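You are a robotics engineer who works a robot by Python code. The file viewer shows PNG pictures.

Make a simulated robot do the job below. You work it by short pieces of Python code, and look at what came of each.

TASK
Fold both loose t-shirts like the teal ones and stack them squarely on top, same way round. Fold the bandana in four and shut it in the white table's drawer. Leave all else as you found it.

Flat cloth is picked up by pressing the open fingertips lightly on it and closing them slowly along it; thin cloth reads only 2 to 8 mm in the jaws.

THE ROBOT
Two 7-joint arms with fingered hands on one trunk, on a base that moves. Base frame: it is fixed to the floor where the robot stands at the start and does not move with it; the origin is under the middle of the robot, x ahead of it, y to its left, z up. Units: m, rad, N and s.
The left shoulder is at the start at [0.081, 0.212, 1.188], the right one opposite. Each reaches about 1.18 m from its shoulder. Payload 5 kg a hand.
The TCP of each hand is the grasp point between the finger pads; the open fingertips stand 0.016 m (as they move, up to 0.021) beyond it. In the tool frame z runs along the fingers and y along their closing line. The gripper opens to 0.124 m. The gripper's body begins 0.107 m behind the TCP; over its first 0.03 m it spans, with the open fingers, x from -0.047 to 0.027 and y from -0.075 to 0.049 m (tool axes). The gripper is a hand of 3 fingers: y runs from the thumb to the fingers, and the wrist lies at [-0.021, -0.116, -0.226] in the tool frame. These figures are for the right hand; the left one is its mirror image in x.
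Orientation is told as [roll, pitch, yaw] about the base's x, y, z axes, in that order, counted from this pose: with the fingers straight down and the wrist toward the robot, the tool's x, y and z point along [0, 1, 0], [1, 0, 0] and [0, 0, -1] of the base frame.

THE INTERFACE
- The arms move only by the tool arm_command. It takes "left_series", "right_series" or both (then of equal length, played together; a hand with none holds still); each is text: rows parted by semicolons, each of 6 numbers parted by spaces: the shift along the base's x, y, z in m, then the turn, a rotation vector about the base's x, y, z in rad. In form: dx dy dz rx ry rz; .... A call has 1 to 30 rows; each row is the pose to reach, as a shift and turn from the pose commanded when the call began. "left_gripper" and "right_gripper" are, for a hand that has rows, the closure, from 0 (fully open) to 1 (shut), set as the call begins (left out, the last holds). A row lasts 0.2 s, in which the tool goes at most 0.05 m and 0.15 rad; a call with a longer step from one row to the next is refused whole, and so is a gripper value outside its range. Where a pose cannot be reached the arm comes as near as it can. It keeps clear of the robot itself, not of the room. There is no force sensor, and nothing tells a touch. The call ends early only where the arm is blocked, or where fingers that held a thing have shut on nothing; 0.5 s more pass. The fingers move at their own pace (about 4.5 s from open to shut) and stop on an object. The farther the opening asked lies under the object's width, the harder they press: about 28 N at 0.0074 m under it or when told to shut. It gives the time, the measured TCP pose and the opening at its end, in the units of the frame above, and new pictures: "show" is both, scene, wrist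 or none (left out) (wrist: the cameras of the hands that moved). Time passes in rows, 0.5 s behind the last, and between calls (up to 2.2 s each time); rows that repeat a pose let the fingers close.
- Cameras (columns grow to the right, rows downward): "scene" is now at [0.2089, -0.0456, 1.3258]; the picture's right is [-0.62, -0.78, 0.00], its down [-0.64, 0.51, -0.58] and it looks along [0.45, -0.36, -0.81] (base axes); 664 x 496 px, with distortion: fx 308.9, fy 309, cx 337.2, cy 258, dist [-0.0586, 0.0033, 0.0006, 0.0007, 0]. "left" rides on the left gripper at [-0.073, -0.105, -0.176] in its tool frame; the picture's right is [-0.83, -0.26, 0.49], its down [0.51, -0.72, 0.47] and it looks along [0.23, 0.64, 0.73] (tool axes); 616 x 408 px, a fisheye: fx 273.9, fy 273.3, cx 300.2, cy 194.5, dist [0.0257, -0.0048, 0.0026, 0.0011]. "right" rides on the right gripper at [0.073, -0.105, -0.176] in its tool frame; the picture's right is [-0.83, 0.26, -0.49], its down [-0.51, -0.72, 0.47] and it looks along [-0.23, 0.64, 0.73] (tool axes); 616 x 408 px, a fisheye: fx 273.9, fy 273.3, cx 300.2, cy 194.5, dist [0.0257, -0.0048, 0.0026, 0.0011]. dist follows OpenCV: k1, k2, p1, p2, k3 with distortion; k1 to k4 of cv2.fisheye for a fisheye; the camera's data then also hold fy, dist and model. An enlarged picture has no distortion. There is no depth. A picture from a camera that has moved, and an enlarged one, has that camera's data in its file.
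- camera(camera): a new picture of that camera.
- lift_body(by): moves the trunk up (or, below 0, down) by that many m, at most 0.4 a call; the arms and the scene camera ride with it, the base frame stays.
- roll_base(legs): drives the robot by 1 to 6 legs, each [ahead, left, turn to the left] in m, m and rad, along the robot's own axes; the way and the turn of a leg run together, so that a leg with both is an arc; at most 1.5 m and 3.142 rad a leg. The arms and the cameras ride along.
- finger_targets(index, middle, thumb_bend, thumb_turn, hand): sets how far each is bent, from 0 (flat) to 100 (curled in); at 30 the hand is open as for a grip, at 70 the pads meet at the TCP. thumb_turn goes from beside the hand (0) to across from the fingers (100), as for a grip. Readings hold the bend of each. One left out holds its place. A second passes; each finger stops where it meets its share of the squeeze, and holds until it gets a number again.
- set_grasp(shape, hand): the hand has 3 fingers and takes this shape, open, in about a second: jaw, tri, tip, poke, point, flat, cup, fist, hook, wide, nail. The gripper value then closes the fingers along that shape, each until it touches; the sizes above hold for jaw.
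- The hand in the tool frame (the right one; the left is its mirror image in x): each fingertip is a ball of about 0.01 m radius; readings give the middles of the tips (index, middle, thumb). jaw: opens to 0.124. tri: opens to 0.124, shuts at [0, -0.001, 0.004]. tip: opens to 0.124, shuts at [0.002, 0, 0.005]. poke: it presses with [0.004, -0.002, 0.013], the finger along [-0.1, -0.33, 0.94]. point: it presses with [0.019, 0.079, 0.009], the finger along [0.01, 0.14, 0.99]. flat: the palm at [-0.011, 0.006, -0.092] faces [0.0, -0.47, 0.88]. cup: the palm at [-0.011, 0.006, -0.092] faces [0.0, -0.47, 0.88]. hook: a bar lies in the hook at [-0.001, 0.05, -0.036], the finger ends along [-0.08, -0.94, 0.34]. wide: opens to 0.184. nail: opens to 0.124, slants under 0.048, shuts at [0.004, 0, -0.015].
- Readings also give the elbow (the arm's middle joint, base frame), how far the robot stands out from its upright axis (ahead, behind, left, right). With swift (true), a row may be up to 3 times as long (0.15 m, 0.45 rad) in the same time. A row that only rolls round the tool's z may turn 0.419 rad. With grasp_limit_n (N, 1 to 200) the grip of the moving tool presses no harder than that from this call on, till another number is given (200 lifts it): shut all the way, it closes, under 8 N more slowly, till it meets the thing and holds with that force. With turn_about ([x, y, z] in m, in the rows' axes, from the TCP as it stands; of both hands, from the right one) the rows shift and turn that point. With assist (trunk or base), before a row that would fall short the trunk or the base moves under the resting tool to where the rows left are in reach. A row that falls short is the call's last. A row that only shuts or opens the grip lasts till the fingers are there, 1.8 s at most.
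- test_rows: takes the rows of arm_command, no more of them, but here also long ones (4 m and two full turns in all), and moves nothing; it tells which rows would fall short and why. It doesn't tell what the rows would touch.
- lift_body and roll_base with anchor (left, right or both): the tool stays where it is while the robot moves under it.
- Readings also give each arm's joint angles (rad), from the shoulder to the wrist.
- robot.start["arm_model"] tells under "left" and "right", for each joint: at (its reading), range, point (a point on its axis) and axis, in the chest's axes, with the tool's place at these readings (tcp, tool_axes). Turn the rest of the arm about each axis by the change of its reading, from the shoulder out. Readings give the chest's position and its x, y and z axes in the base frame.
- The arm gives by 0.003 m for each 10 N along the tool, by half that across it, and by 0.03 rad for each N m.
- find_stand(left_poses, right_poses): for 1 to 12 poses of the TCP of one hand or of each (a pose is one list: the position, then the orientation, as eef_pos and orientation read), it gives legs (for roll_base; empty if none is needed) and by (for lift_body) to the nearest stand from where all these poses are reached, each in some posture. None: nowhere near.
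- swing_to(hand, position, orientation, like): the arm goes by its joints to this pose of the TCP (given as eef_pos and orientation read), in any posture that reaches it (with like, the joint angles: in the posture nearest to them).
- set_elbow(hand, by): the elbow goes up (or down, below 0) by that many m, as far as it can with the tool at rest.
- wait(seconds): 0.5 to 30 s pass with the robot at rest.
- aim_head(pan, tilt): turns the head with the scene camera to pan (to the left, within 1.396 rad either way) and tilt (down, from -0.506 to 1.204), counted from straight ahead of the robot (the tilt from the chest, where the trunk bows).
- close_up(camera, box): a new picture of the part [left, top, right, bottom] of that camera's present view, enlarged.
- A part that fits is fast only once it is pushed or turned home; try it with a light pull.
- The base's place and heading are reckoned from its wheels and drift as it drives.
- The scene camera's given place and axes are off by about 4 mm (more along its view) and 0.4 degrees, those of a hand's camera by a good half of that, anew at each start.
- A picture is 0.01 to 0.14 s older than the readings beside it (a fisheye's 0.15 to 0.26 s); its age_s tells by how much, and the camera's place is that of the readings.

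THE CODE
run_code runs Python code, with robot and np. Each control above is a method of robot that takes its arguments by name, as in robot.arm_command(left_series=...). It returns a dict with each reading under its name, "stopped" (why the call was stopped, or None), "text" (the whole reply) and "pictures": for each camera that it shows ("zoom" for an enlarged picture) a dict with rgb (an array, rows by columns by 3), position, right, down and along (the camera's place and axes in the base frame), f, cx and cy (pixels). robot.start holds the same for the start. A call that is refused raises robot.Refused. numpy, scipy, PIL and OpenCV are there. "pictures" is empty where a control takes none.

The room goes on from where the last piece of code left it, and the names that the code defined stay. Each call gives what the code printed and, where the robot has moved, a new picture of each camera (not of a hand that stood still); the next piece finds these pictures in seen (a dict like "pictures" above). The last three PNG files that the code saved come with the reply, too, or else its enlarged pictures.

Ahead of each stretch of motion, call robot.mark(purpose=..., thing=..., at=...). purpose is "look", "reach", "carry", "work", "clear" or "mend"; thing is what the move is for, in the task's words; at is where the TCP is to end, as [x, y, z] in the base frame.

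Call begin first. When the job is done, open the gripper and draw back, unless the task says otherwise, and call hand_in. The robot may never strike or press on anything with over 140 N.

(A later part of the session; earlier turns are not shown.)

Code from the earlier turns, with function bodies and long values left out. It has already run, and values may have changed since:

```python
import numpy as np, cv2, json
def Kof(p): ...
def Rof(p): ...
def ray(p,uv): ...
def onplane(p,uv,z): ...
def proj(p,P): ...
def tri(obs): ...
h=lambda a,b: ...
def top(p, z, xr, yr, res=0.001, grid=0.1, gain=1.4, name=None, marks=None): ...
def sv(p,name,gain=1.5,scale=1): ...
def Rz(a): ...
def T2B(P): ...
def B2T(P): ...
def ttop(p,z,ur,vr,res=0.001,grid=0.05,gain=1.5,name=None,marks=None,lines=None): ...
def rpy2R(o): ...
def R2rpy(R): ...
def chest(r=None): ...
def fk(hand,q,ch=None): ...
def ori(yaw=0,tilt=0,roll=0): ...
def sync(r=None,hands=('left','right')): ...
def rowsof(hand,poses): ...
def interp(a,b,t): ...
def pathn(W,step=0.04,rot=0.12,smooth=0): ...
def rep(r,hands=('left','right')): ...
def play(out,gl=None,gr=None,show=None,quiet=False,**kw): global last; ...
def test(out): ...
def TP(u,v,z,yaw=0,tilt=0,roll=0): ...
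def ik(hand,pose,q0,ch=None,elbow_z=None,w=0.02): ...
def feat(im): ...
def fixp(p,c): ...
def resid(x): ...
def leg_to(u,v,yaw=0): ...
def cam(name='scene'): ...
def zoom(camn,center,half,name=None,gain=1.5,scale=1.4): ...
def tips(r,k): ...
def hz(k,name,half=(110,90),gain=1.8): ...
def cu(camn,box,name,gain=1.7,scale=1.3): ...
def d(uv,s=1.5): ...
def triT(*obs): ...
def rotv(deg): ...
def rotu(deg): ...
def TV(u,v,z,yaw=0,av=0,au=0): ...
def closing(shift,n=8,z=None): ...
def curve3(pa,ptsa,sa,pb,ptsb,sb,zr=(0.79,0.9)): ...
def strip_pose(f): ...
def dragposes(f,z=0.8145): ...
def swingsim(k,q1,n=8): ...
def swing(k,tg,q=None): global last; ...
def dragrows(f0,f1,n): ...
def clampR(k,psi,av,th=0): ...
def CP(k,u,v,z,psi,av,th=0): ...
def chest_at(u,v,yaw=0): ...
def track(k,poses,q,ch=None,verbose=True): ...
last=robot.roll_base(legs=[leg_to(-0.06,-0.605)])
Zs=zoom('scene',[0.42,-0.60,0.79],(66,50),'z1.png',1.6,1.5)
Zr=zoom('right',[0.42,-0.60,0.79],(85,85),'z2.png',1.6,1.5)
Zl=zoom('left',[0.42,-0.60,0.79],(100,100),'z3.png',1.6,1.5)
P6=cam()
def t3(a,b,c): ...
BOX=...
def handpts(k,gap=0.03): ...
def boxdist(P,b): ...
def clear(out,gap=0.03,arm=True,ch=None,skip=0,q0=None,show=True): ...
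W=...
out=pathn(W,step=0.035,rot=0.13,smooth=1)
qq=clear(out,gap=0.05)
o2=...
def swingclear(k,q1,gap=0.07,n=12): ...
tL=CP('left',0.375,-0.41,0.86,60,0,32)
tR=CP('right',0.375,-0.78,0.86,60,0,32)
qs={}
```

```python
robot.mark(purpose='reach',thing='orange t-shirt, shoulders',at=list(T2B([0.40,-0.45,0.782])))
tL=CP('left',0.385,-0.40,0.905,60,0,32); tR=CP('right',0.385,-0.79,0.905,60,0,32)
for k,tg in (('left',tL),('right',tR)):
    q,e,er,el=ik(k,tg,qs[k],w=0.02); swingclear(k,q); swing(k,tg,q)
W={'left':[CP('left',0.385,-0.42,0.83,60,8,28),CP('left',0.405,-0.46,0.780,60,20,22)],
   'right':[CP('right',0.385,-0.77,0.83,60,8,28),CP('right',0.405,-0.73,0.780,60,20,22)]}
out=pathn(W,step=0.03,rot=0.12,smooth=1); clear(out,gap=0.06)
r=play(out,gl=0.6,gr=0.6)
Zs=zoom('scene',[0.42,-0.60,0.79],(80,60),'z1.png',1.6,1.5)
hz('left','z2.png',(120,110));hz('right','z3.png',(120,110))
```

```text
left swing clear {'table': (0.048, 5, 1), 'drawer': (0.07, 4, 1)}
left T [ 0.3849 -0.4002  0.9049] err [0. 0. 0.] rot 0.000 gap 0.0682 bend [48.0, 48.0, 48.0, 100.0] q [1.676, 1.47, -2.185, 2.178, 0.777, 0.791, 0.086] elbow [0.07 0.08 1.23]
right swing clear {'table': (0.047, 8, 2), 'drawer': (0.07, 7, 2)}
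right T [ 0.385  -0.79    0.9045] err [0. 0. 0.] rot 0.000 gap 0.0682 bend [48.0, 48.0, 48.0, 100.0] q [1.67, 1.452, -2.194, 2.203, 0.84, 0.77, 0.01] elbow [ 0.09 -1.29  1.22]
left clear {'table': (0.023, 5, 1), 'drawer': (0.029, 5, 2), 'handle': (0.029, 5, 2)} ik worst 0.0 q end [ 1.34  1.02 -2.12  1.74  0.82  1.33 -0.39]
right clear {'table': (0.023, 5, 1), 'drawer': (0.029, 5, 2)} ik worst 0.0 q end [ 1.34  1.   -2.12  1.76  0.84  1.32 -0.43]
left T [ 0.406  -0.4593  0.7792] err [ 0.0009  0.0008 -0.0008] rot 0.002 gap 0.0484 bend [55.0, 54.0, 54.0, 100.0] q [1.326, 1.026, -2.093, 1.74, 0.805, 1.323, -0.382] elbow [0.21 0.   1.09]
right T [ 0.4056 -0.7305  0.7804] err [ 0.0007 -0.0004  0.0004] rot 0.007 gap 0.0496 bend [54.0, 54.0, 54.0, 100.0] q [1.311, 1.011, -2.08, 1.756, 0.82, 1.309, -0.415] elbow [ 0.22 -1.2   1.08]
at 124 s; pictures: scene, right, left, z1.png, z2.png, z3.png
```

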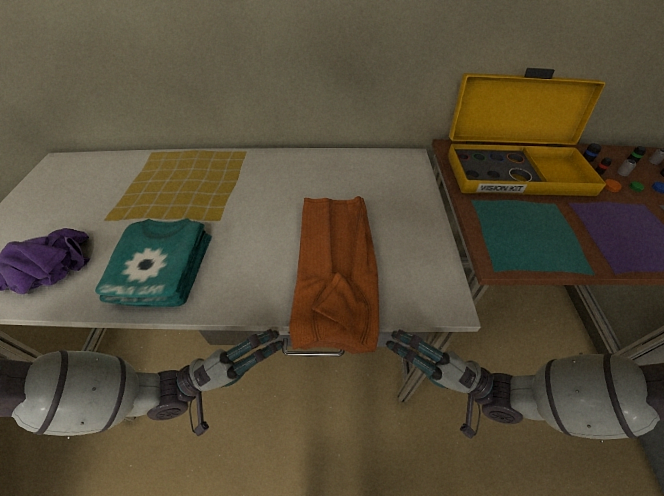

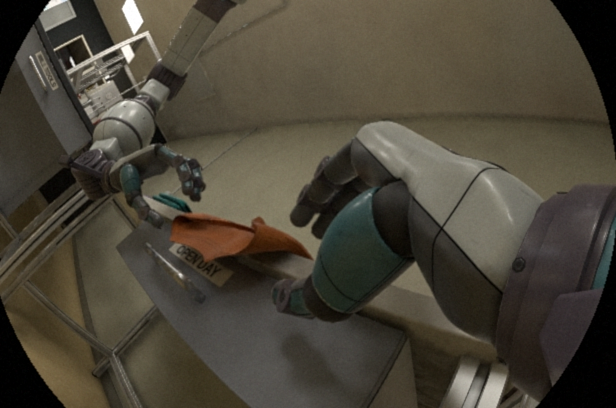

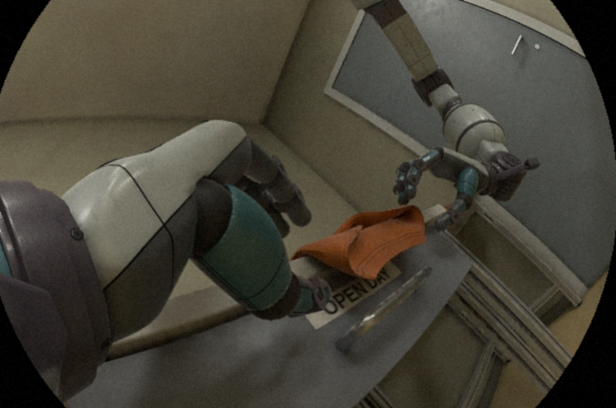

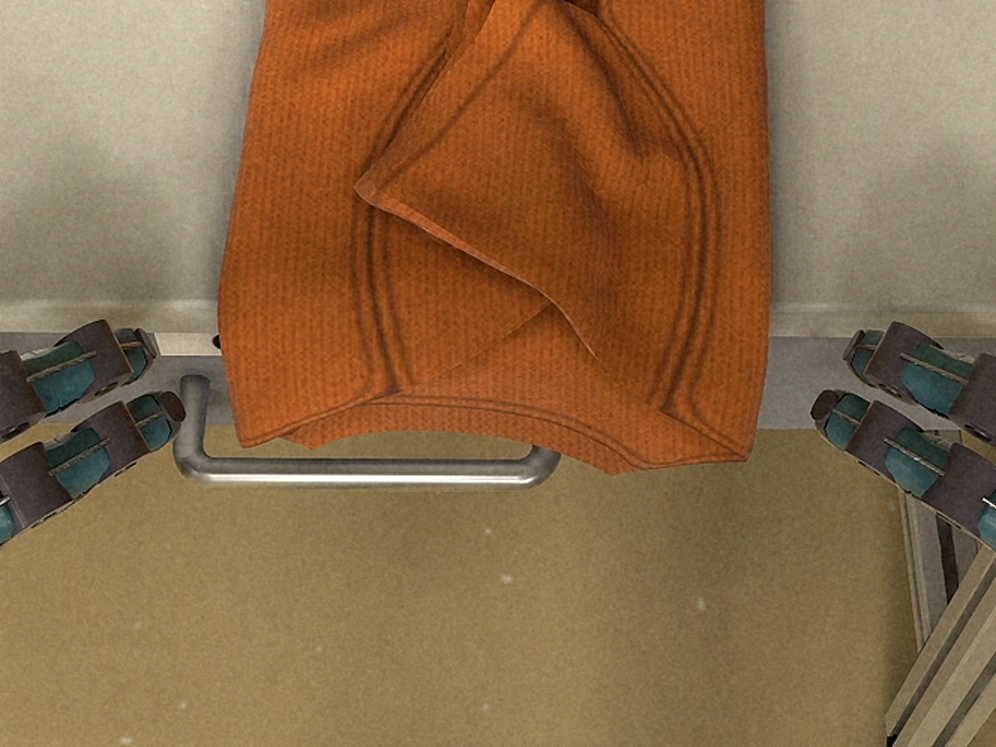

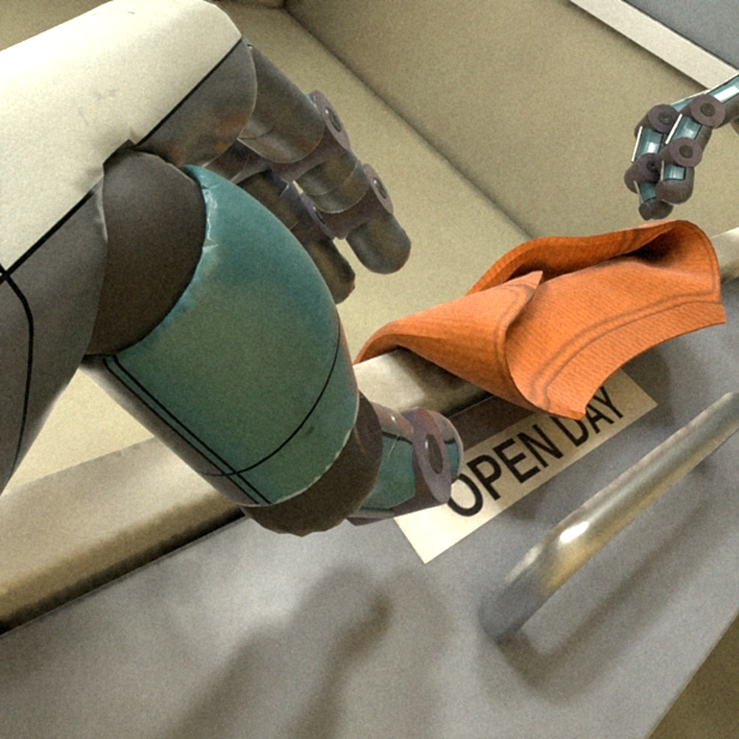

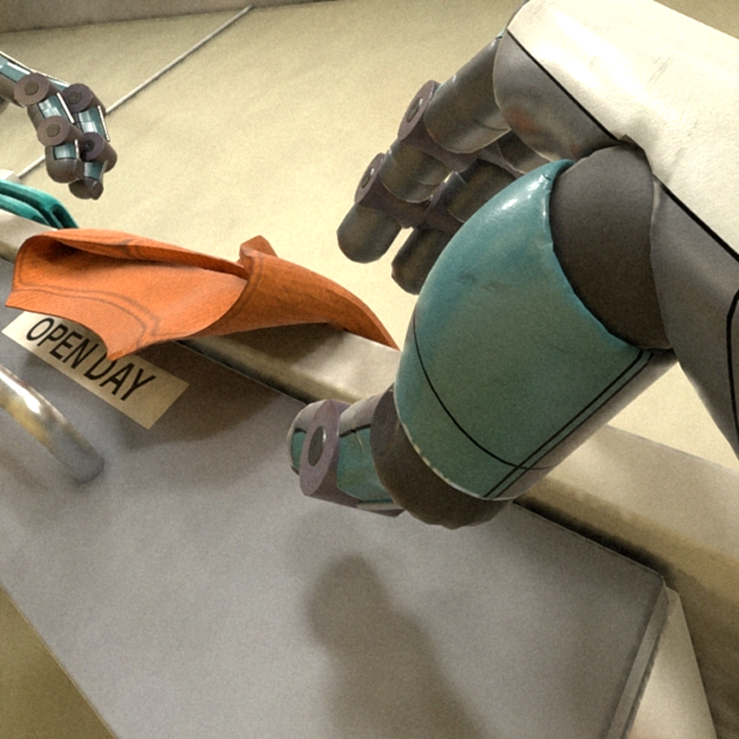

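```python
Zl=hz('left',None,(120,110)); Zr=hz('right',None,(120,110))
def t3(a,b,c,ss=(1.5,1.2,1.2)): return triT(*[(Z_,d(x,s_)) for Z_,x,s_ in zip((Zs,Zr,Zl),(a,b,c),ss) if x is not None])
print('L corner',t3((240,444),(17,262),(506,350)))
print('R corner',t3((752,457),(246,275),(714,255)))
print('L neck',t3((314,449),(5,305),(585,415)))
print('R neck',t3((615,474),(110,360),(725,322)))
print('L at edge',t3((219,305),None,(398,345)))
print('R at edge',t3((769,305),(330,322),None))
print('handle root L',t3((194,383),None,(500,622)),'R',triT((Zr,d((88,465),1.2)),(Zl,d((738,400),1.2))))
for k in ('left','right'): print(k,tips(last,k))
```

```text
L corner (array([ 0.4072, -0.504 ,  0.7556]), array([0.0012, 0.0019, 0.0021]))
R corner (array([ 0.3988, -0.6843,  0.7683]), array([0.0029, 0.0116, 0.0122]))
L neck (array([ 0.4149, -0.5262,  0.7315]), array([0.0026, 0.0035, 0.004 ]))
R neck (array([ 0.4073, -0.6389,  0.7318]), array([0.0025, 0.0032, 0.0041]))
L at edge (array([ 0.4415, -0.4986,  0.7927]), array([0.0012, 0.0012]))
R at edge (array([ 0.4377, -0.6886,  0.7976]), array([0.0058, 0.0058]))
handle root L (array([ 0.4537, -0.474 ,  0.701 ]), array([0.0018, 0.0018])) R (array([ 0.4339, -0.6346,  0.7055]), array([0.0009, 0.0009]))
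left [[ 0.3982 -0.4784  0.808 ]
 [ 0.4166 -0.4666  0.8143]
 [ 0.4131 -0.4509  0.7456]]
right [[ 0.3973 -0.7115  0.8082]
 [ 0.4152 -0.7227  0.8153]
 [ 0.4121 -0.74    0.7471]]
at 124 s; pictures: 218_zoom.png, 221_zoom.png
```

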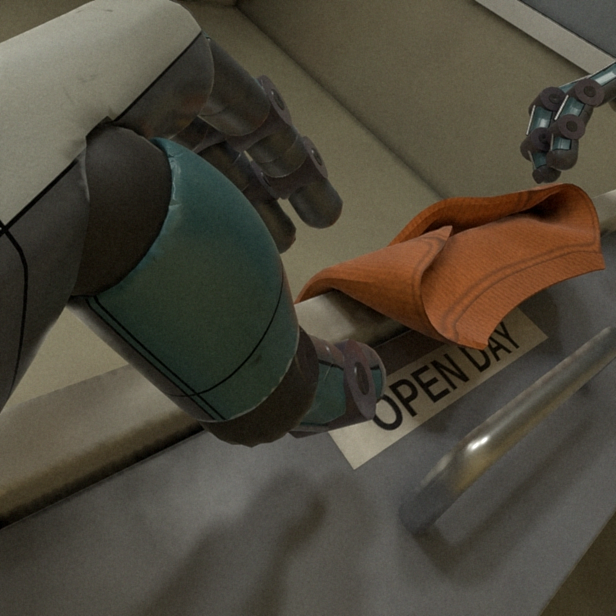

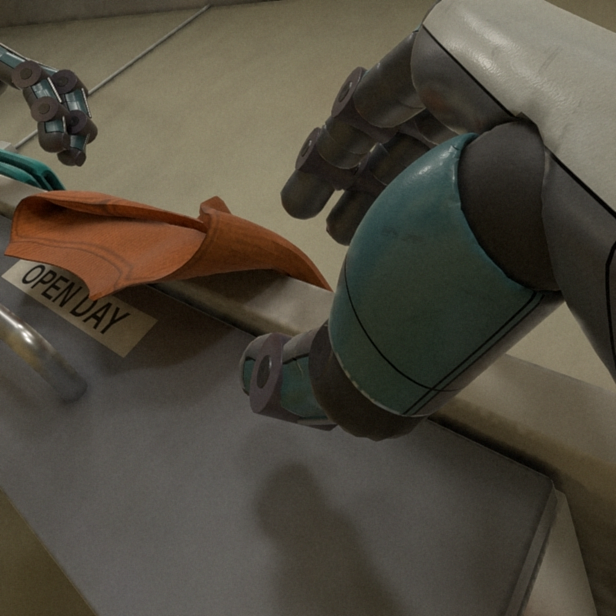

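```python
robot.mark(purpose='reach',thing='orange t-shirt, shoulders',at=list(T2B([0.412,-0.523,0.776])))
W={'left':[CP('left',0.413,-0.485,0.772,60,40,20),CP('left',0.413,-0.505,0.773,60,40,20),CP('left',0.412,-0.524,0.777,60,38,20)],
   'right':[CP('right',0.411,-0.705,0.776,60,35,20),CP('right',0.411,-0.685,0.777,60,35,20),CP('right',0.411,-0.666,0.780,60,35,20)]}
out=pathn(W,step=0.011,rot=0.12); clear(out,gap=0.05)
t=test(out)
if 'every row' in t['text']:
    r=play(out)
    Zs=zoom('scene',[0.42,-0.60,0.79],(80,60),'z1.png',1.6,1.5)
    hz('left','z2.png',(100,90));hz('right','z3.png',(100,90))
```

```text
left clear {'table': (0.021, 0, 1), 'drawer': (0.01, 3, 2), 'handle': (0.014, 5, 7)} ik worst 0.0 q end [ 1.27  0.87 -2.03  1.63  0.7   1.41 -0.63]
right clear {'table': (0.021, 0, 1), 'drawer': (0.015, 7, 2)} ik worst 0.0 q end [ 1.27  0.87 -2.02  1.67  0.74  1.37 -0.63]
8 rows: every row is in reach
left fingertips at the last pose, as now bent (base frame): [[0.463, -0.491, 0.802], [0.477, -0.477, 0.814], [0.494, -0.461, 0.748]]
right fingertips at the last pose, as now bent (base frame): [[0.478, -0.596, 0.806], [0.496, -0.605, 0.817], [0.514, -0.617, 0.75]]
left T [ 0.4127 -0.5233  0.7764] err [ 0.0006  0.0008 -0.0006] rot 0.007 gap 0.0484 bend [54.0, 54.0, 54.0, 100.0] q [1.264, 0.873, -2.014, 1.63, 0.688, 1.405, -0.62] elbow [ 0.24 -0.05  1.04]
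right T [ 0.4108 -0.6662  0.7807] err [-0.0001 -0.0003  0.0007] rot 0.002 gap 0.0496 bend [54.0, 54.0, 54.0, 100.0] q [1.269, 0.867, -2.028, 1.67, 0.738, 1.37, -0.628] elbow [ 0.25 -1.16  1.04]
at 127 s; pictures: scene, right, left, z1.png, z2.png, z3.png
```

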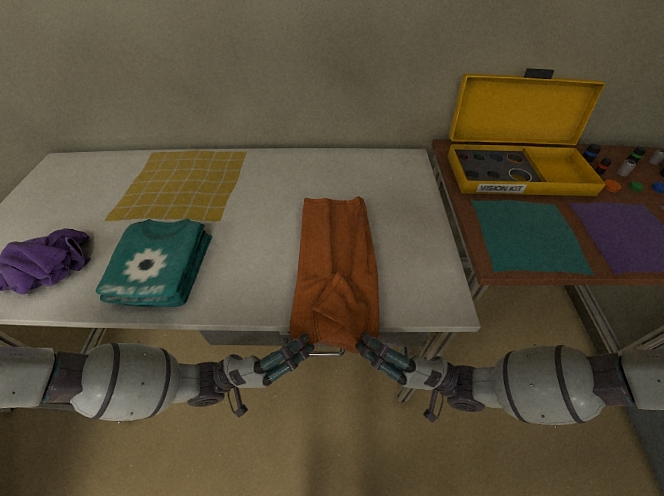

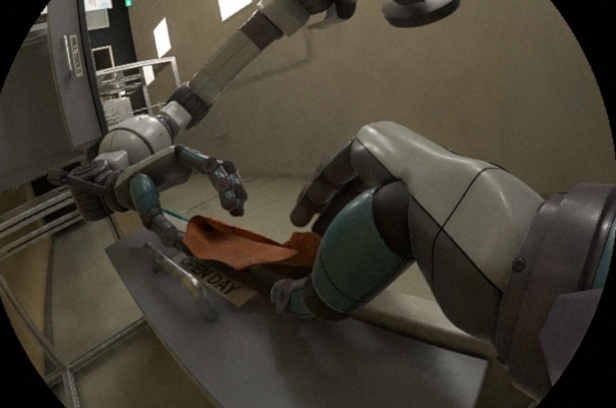

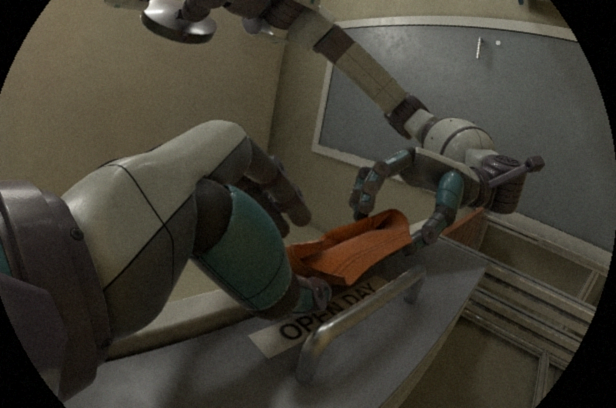

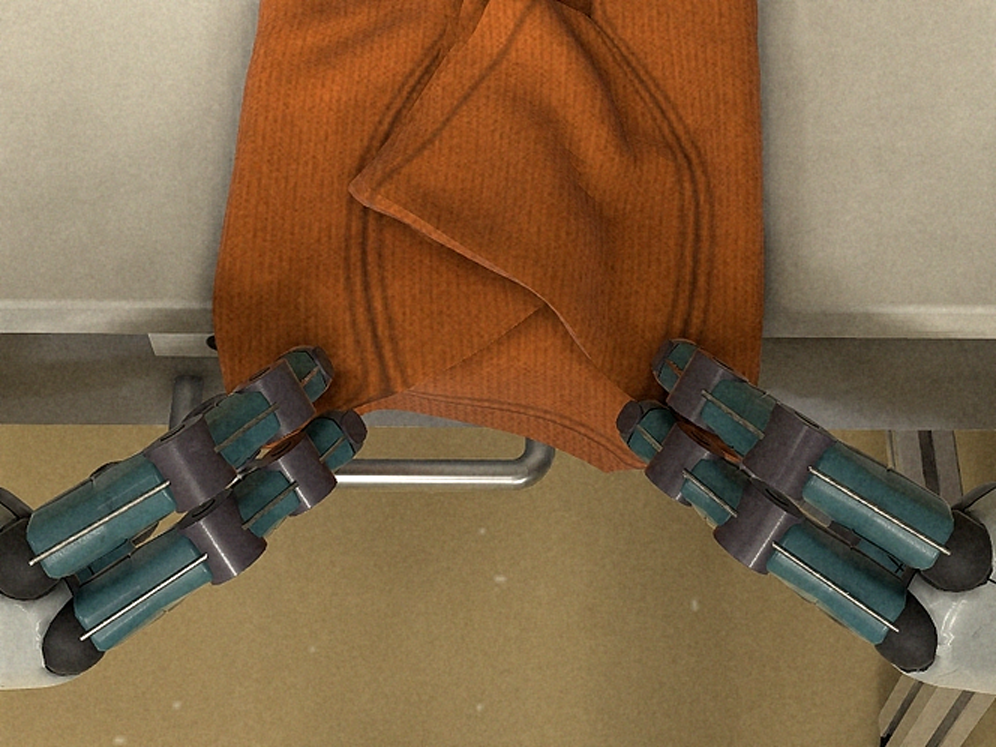

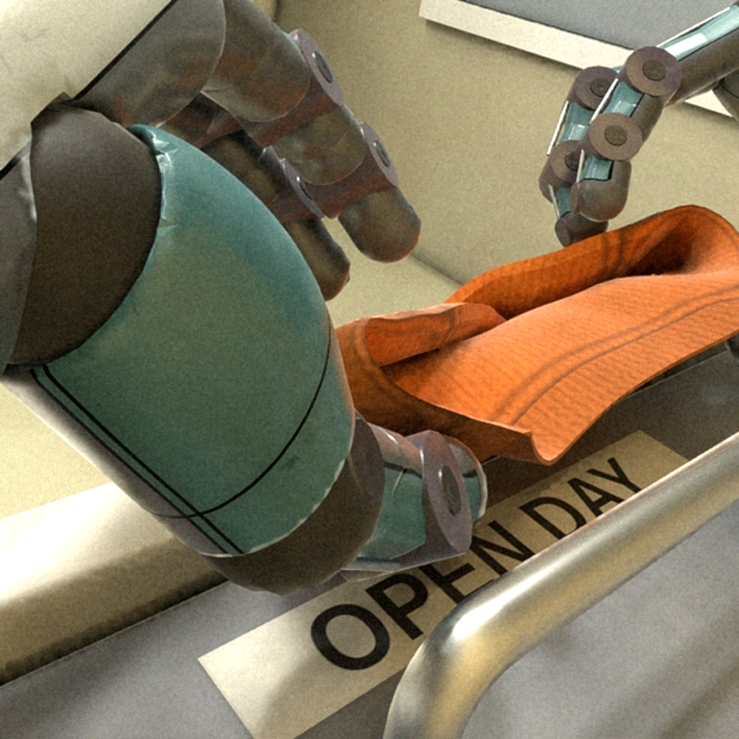

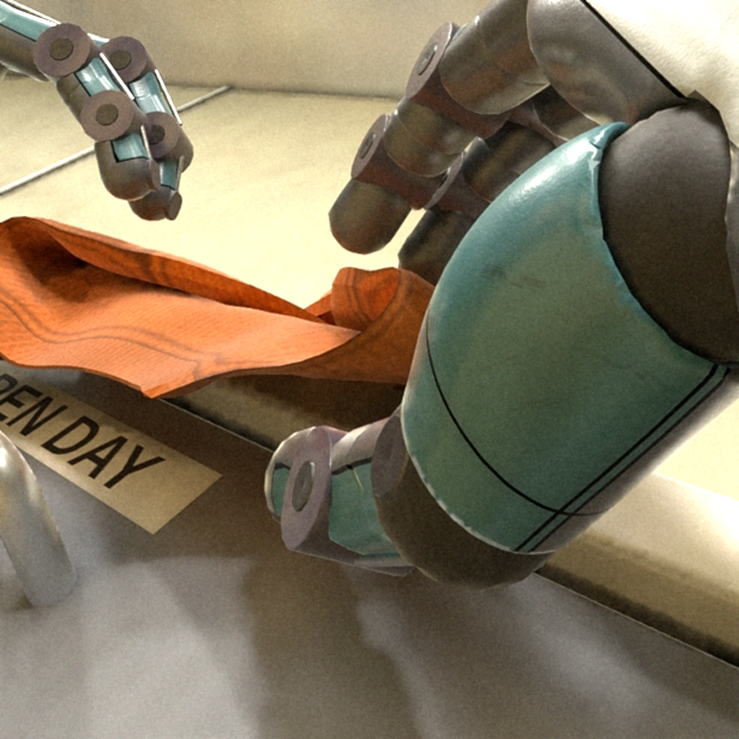

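```python
robot.mark(purpose='carry',thing='orange t-shirt',at=list(T2B([0.45,-0.524,0.90])))
W={'left':[CP('left',0.416,-0.524,0.792,60,25,20)],'right':[CP('right',0.416,-0.666,0.793,60,25,20)]}
out=pathn(W,step=0.0016); print(len(out['left']))
for k in out: out[k]+=[(out[k][-1][0]+[0,0,0.0001],out[k][-1][1]),(out[k][-1][0]+[0,0,0.0002],out[k][-1][1])]
r=play(out,gl=1,gr=1)
hz('left','z2.png',(100,90));hz('right','z3.png',(100,90))
W={'left':[CP('left',0.418,-0.523,0.83,60,5,18),CP('left',0.45,-0.522,0.91,60,-35,12)],'right':[CP('right',0.418,-0.667,0.83,60,5,18),CP('right',0.45,-0.668,0.91,60,-35,12)]}
out=pathn(W,step=0.02,rot=0.11,smooth=1); t=test(out)
if 'every row' in t['text']:
    r=play(out)
    Zs=zoom('scene',[0.55,-0.60,0.85],(120,90),'z1.png',1.6,1.5)
```

```text
10
left T [ 0.416  -0.5238  0.7929] err [0.     0.0002 0.0007] rot 0.007 gap 0.0 bend [68.0, 71.0, 70.0, 100.0] q [1.307, 0.929, -2.042, 1.744, 0.805, 1.297, -0.487] elbow [ 0.24 -0.03  1.06]
right T [ 0.414  -0.6656  0.794 ] err [-0.0021  0.0001  0.0008] rot 0.008 gap 0.0 bend [69.0, 71.0, 70.0, 100.0] q [1.293, 0.913, -2.03, 1.758, 0.819, 1.281, -0.52] elbow [ 0.24 -1.17  1.05]
10 rows: every row is in reach
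left fingertips at the last pose, as now bent (base frame): [[0.515, -0.474, 0.917], [0.529, -0.457, 0.902], [0.507, -0.467, 0.899]]
right fingertips at the last pose, as now bent (base frame): [[0.532, -0.599, 0.916], [0.553, -0.609, 0.902], [0.53, -0.608, 0.899]]
left T [ 0.4508 -0.5217  0.9095] err [ 0.0008  0.0004 -0.0005] rot 0.008 gap 0.0 bend [68.0, 72.0, 70.0, 100.0] q [1.578, 1.18, -2.051, 2.185, 1.381, 0.717, 0.077] elbow [0.19 0.04 1.17]
right T [ 0.4497 -0.6679  0.91  ] err [-0.0003  0.      0.    ] rot 0.003 gap 0.0 bend [69.0, 71.0, 70.0, 100.0] q [1.536, 1.157, -2.014, 2.201, 1.443, 0.723, -0.003] elbow [ 0.2  -1.24  1.16]
at 133 s; pictures: scene, right, left, z2.png, z3.png, z1.png
```

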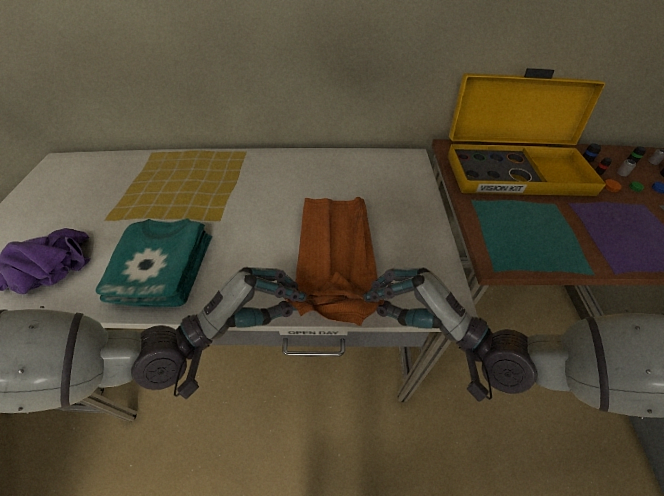

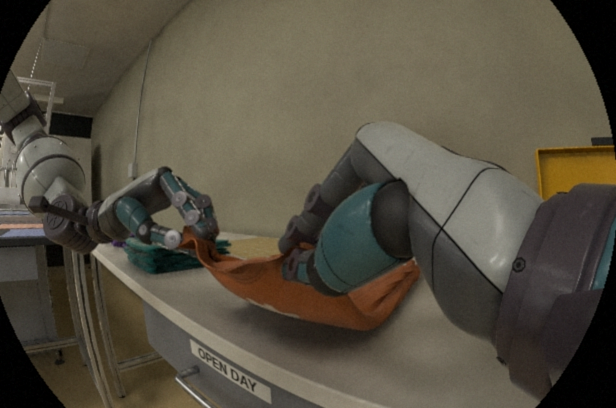

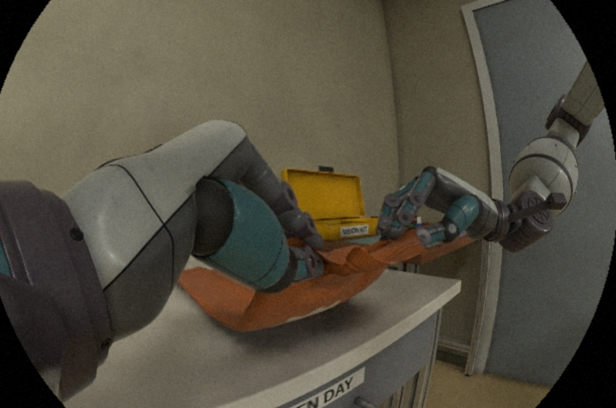

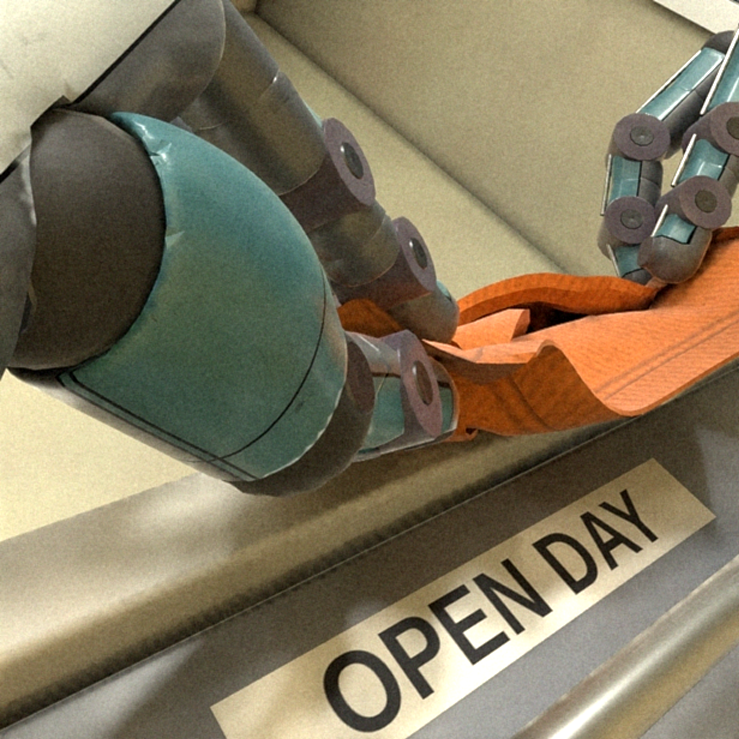

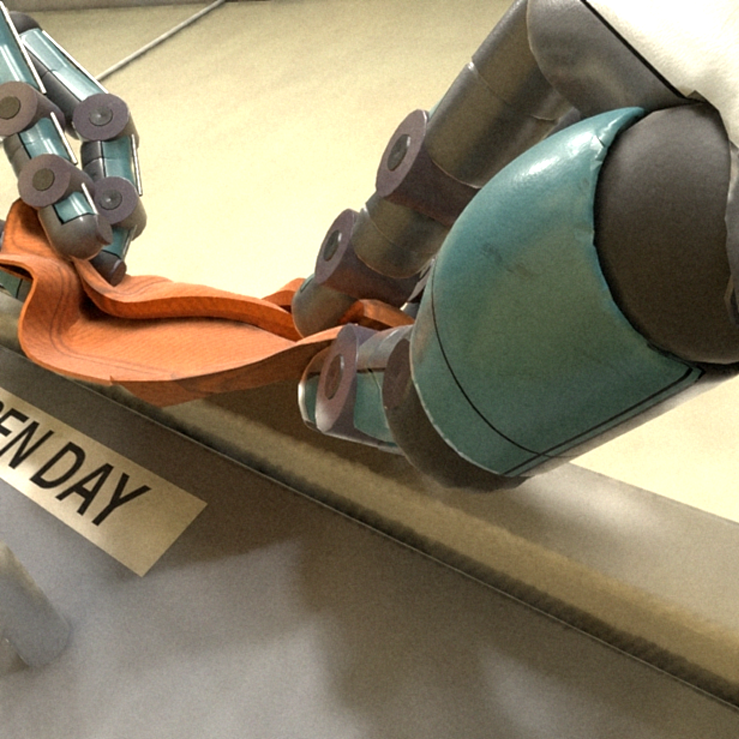

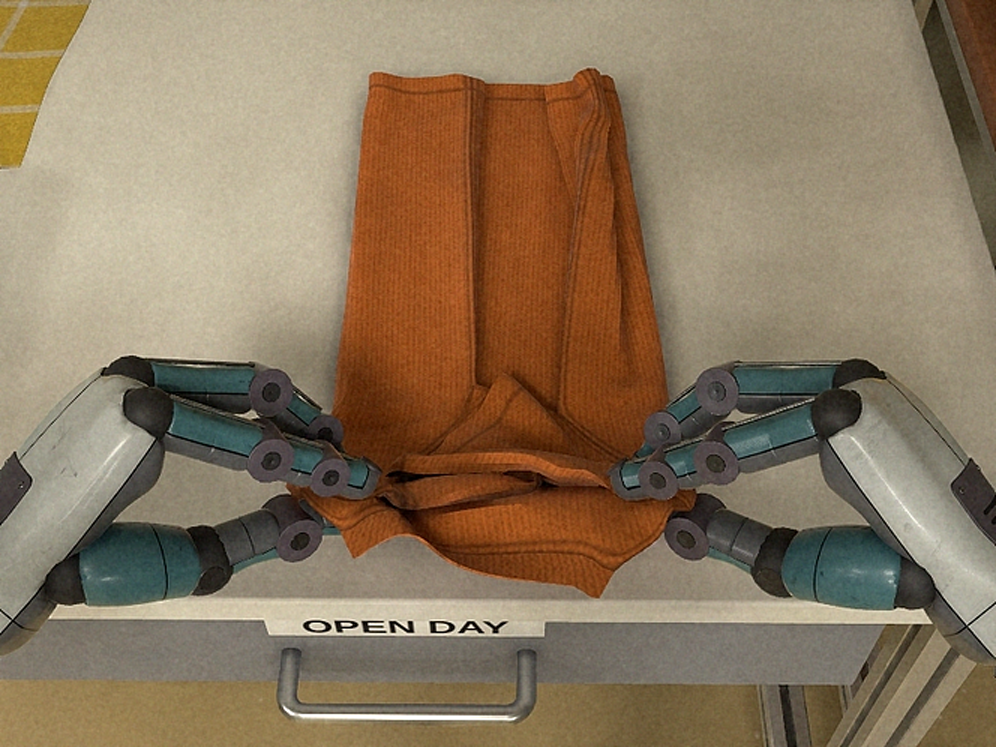

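```python
robot.mark(purpose='carry',thing='orange t-shirt',at=list(T2B([0.66,-0.517,1.33])))
def both(u,z,av,th,vc=-0.595,hw=0.078,psi=57): return {'left':CP('left',u,vc+hw,z,psi,av,th),'right':CP('right',u,vc-hw,z,psi,av,th)}
def seq(*L): return {k:[x[k] for x in L] for k in ('left','right')}
out=pathn(seq(both(0.52,1.05,-62,8,hw=0.077),both(0.62,1.22,-75,5),both(0.66,1.33,-80,5)),step=0.028,rot=0.11,smooth=2); t=test(out)
if 'every row' in t['text']:
    r=play(out)
    Zs=zoom('scene',[0.66,-0.60,1.05],(170,170),'z1.png',1.6,1.5)
```

```text
19 rows: every row is in reach
left fingertips at the last pose, as now bent (base frame): [[0.728, -0.437, 1.335], [0.725, -0.421, 1.314], [0.709, -0.433, 1.327]]
right fingertips at the last pose, as now bent (base frame): [[0.746, -0.572, 1.336], [0.751, -0.585, 1.315], [0.732, -0.582, 1.326]]
left T [ 0.6608 -0.5174  1.329 ] err [ 0.0008 -0.0003 -0.001 ] rot 0.003 gap 0.0 bend [68.0, 72.0, 70.0, 100.0] q [2.896, 0.929, -2.377, 1.977, 2.44, -0.185, 0.644] elbow [ 0.22 -0.02  1.49]
right T [ 0.6598 -0.673   1.3302] err [-0.0002  0.      0.0002] rot 0.005 gap 0.0 bend [69.0, 71.0, 70.0, 100.0] q [2.946, 0.88, -2.442, 1.993, 2.539, -0.129, 0.592] elbow [ 0.22 -1.17  1.52]
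at 138 s; pictures: scene, right, left, z1.png
```

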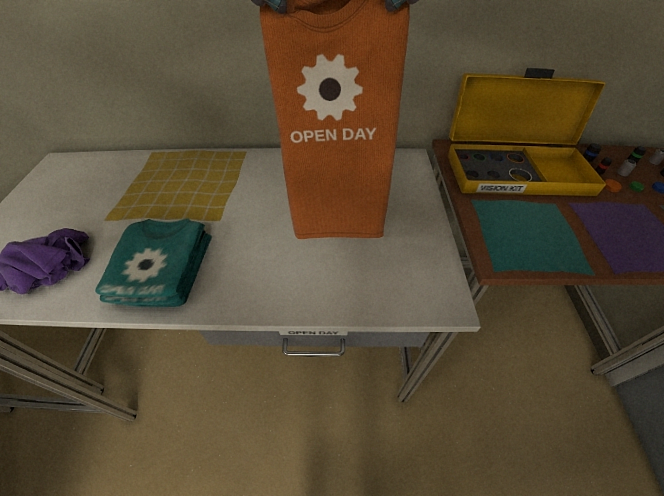

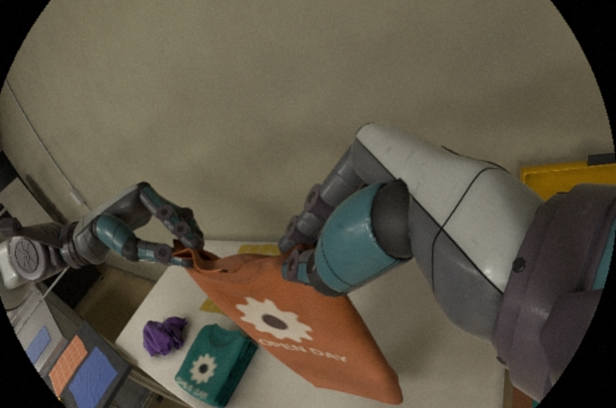

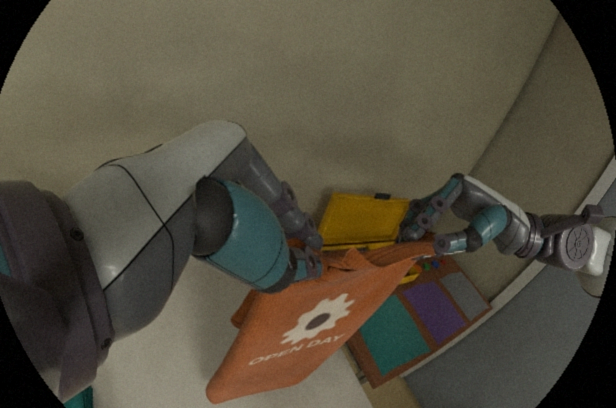

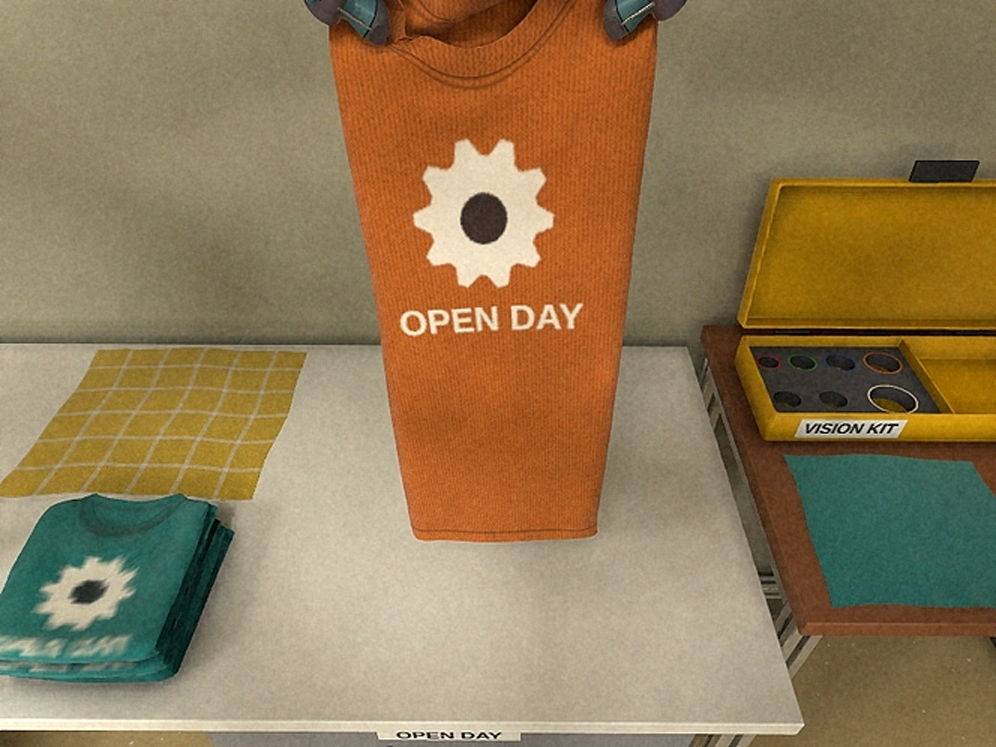

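```python
Zl=zoom('left',[0.67,-0.58,0.93],(90,80),'z1.png',1.6,1.3)
Zr=zoom('right',[0.67,-0.58,0.93],(90,70),'z2.png',1.6,1.3)
cu('right',[0,290,270,408],'z3.png',1.8,1.6)
```

```text
at 139 s; pictures: z1.png, z2.png, z3.png
```

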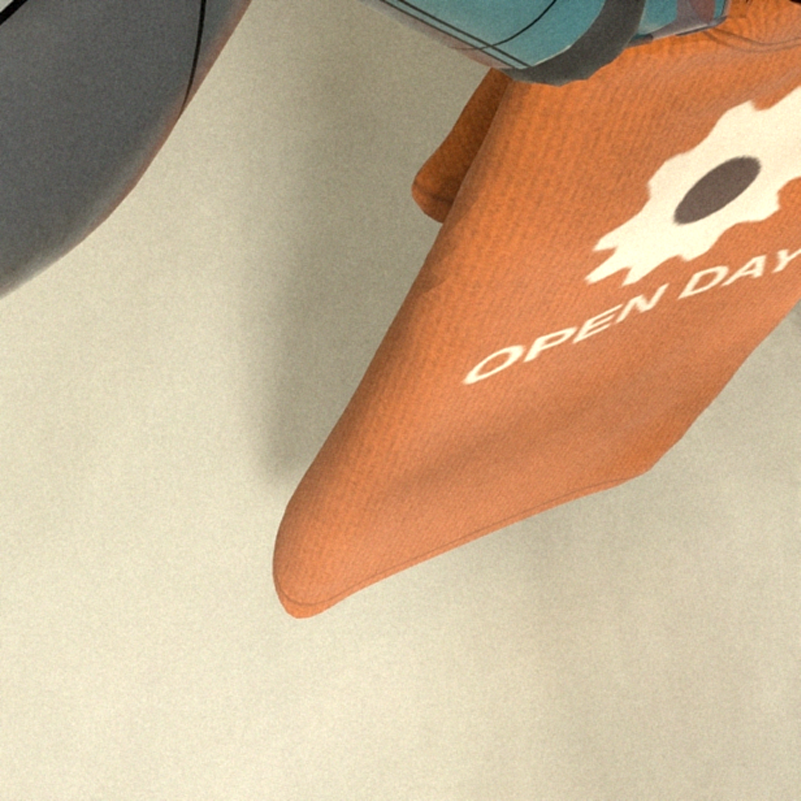

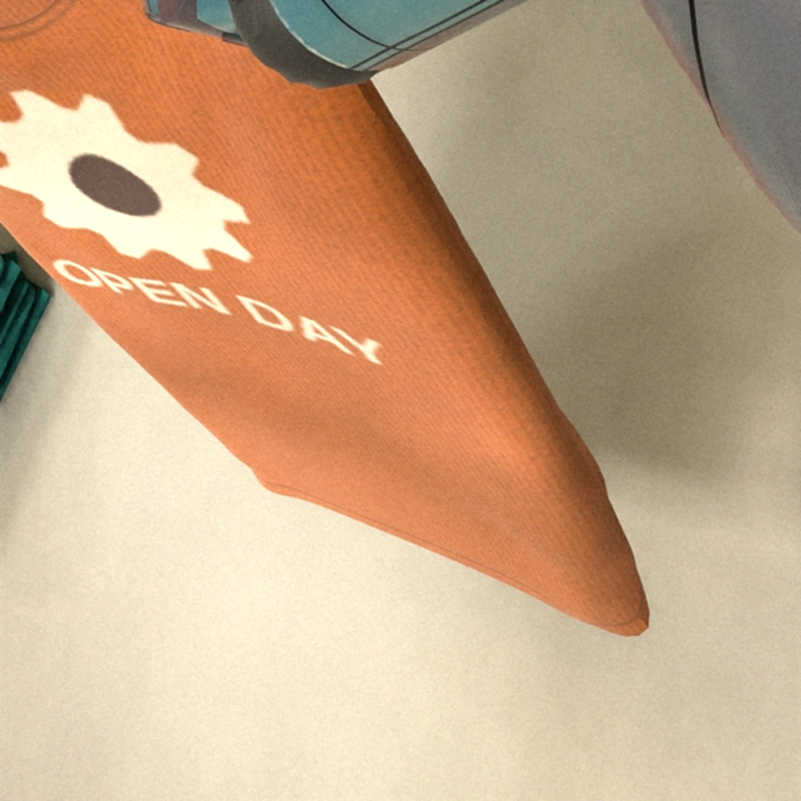

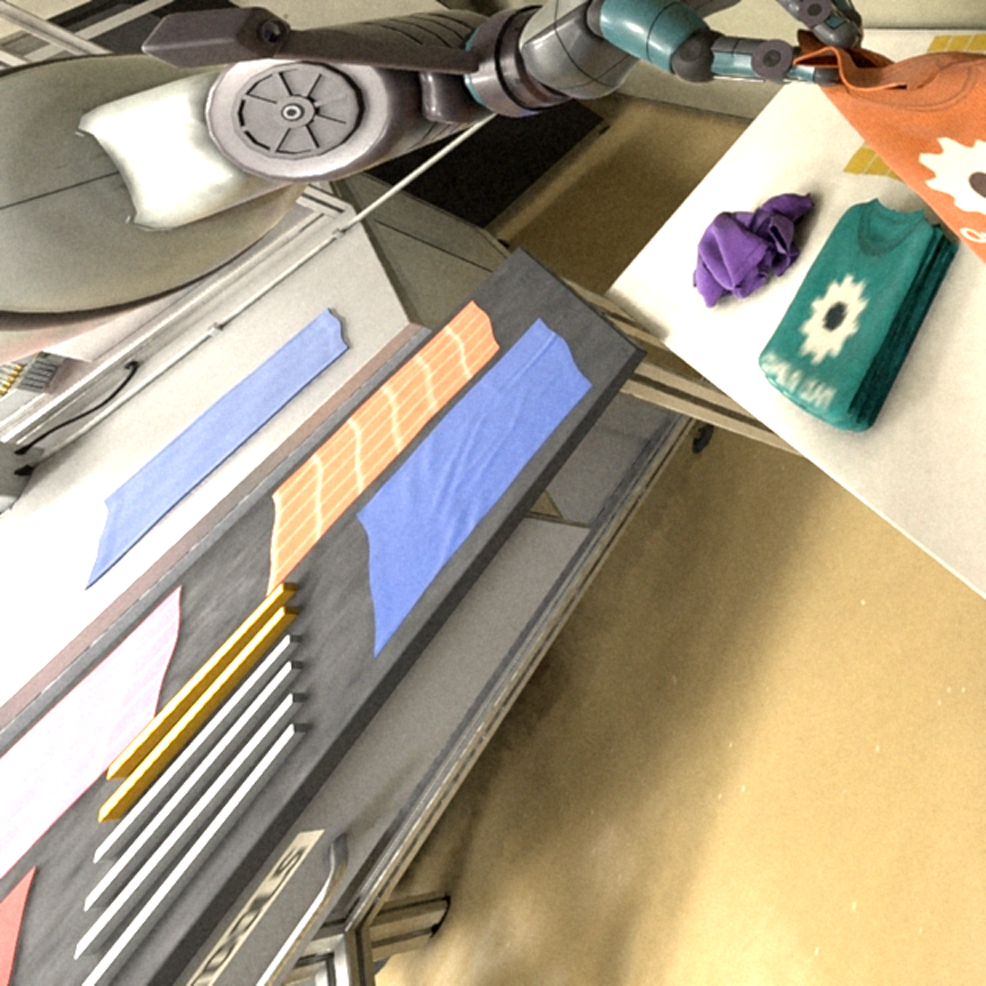

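```python
t3b=lambda a,b,c:t3(a,b,c,(1.5,1.3,1.3))
print('hem L',t3b((417,539),(268,487),(302,617)))
print('hem R',t3b((595,536),(636,635),(650,470)))
print('gear',t3b((484,218),(115,184),(718,190)))
print('O',t3b((412,323),(78,272),(493,366)),'Y',t3b((572,316),(366,350),(788,265)))
robot.mark(purpose='carry',thing='orange t-shirt',at=list(T2B([0.66,-0.087,1.33])))
Pb=cam()
last=robot.roll_base(legs=[leg_to(-0.06,-0.165)]); sync(); rep(last); print(last['robot x, y, heading'],last['stopped'])
P7=cam()
ttop(P7,0.802,(0.35,1.2),(-0.65,0.4),res=0.001,name='t0.png')
Zs=zoom('scene',[0.62,-0.16,0.88],(90,70),'z1.png',1.6,1.5)
```

```text
hem L (array([ 0.6311, -0.5118,  0.8689]), array([0.0047, 0.0019, 0.0032]))
hem R (array([ 0.6303, -0.7061,  0.8776]), array([0.0014, 0.0031, 0.0018]))
gear (array([ 0.6428, -0.5892,  1.21  ]), array([0.0028, 0.002 , 0.002 ]))
O (array([ 0.635 , -0.5301,  1.1315]), array([0.0025, 0.0018, 0.0022])) Y (array([ 0.636 , -0.6587,  1.138 ]), array([0.0027, 0.0028, 0.0019]))
left T [ 0.6584 -0.0839  1.3295] err [0. 0. 0.] rot 0.000 gap 0.0 bend [68.0, 72.0, 70.0, 100.0] q [2.896, 0.929, -2.377, 1.977, 2.44, -0.185, 0.644] elbow [0.22 0.41 1.49]
right T [ 0.6572 -0.2393  1.3303] err [0. 0. 0.] rot 0.000 gap 0.0 bend [69.0, 71.0, 70.0, 100.0] q [2.946, 0.88, -2.443, 1.993, 2.539, -0.129, 0.592] elbow [ 0.22 -0.73  1.52]
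[-0.0358, -0.1898, 0.148] None
at 145 s; pictures: scene, right, left, t0.png, z1.png
```

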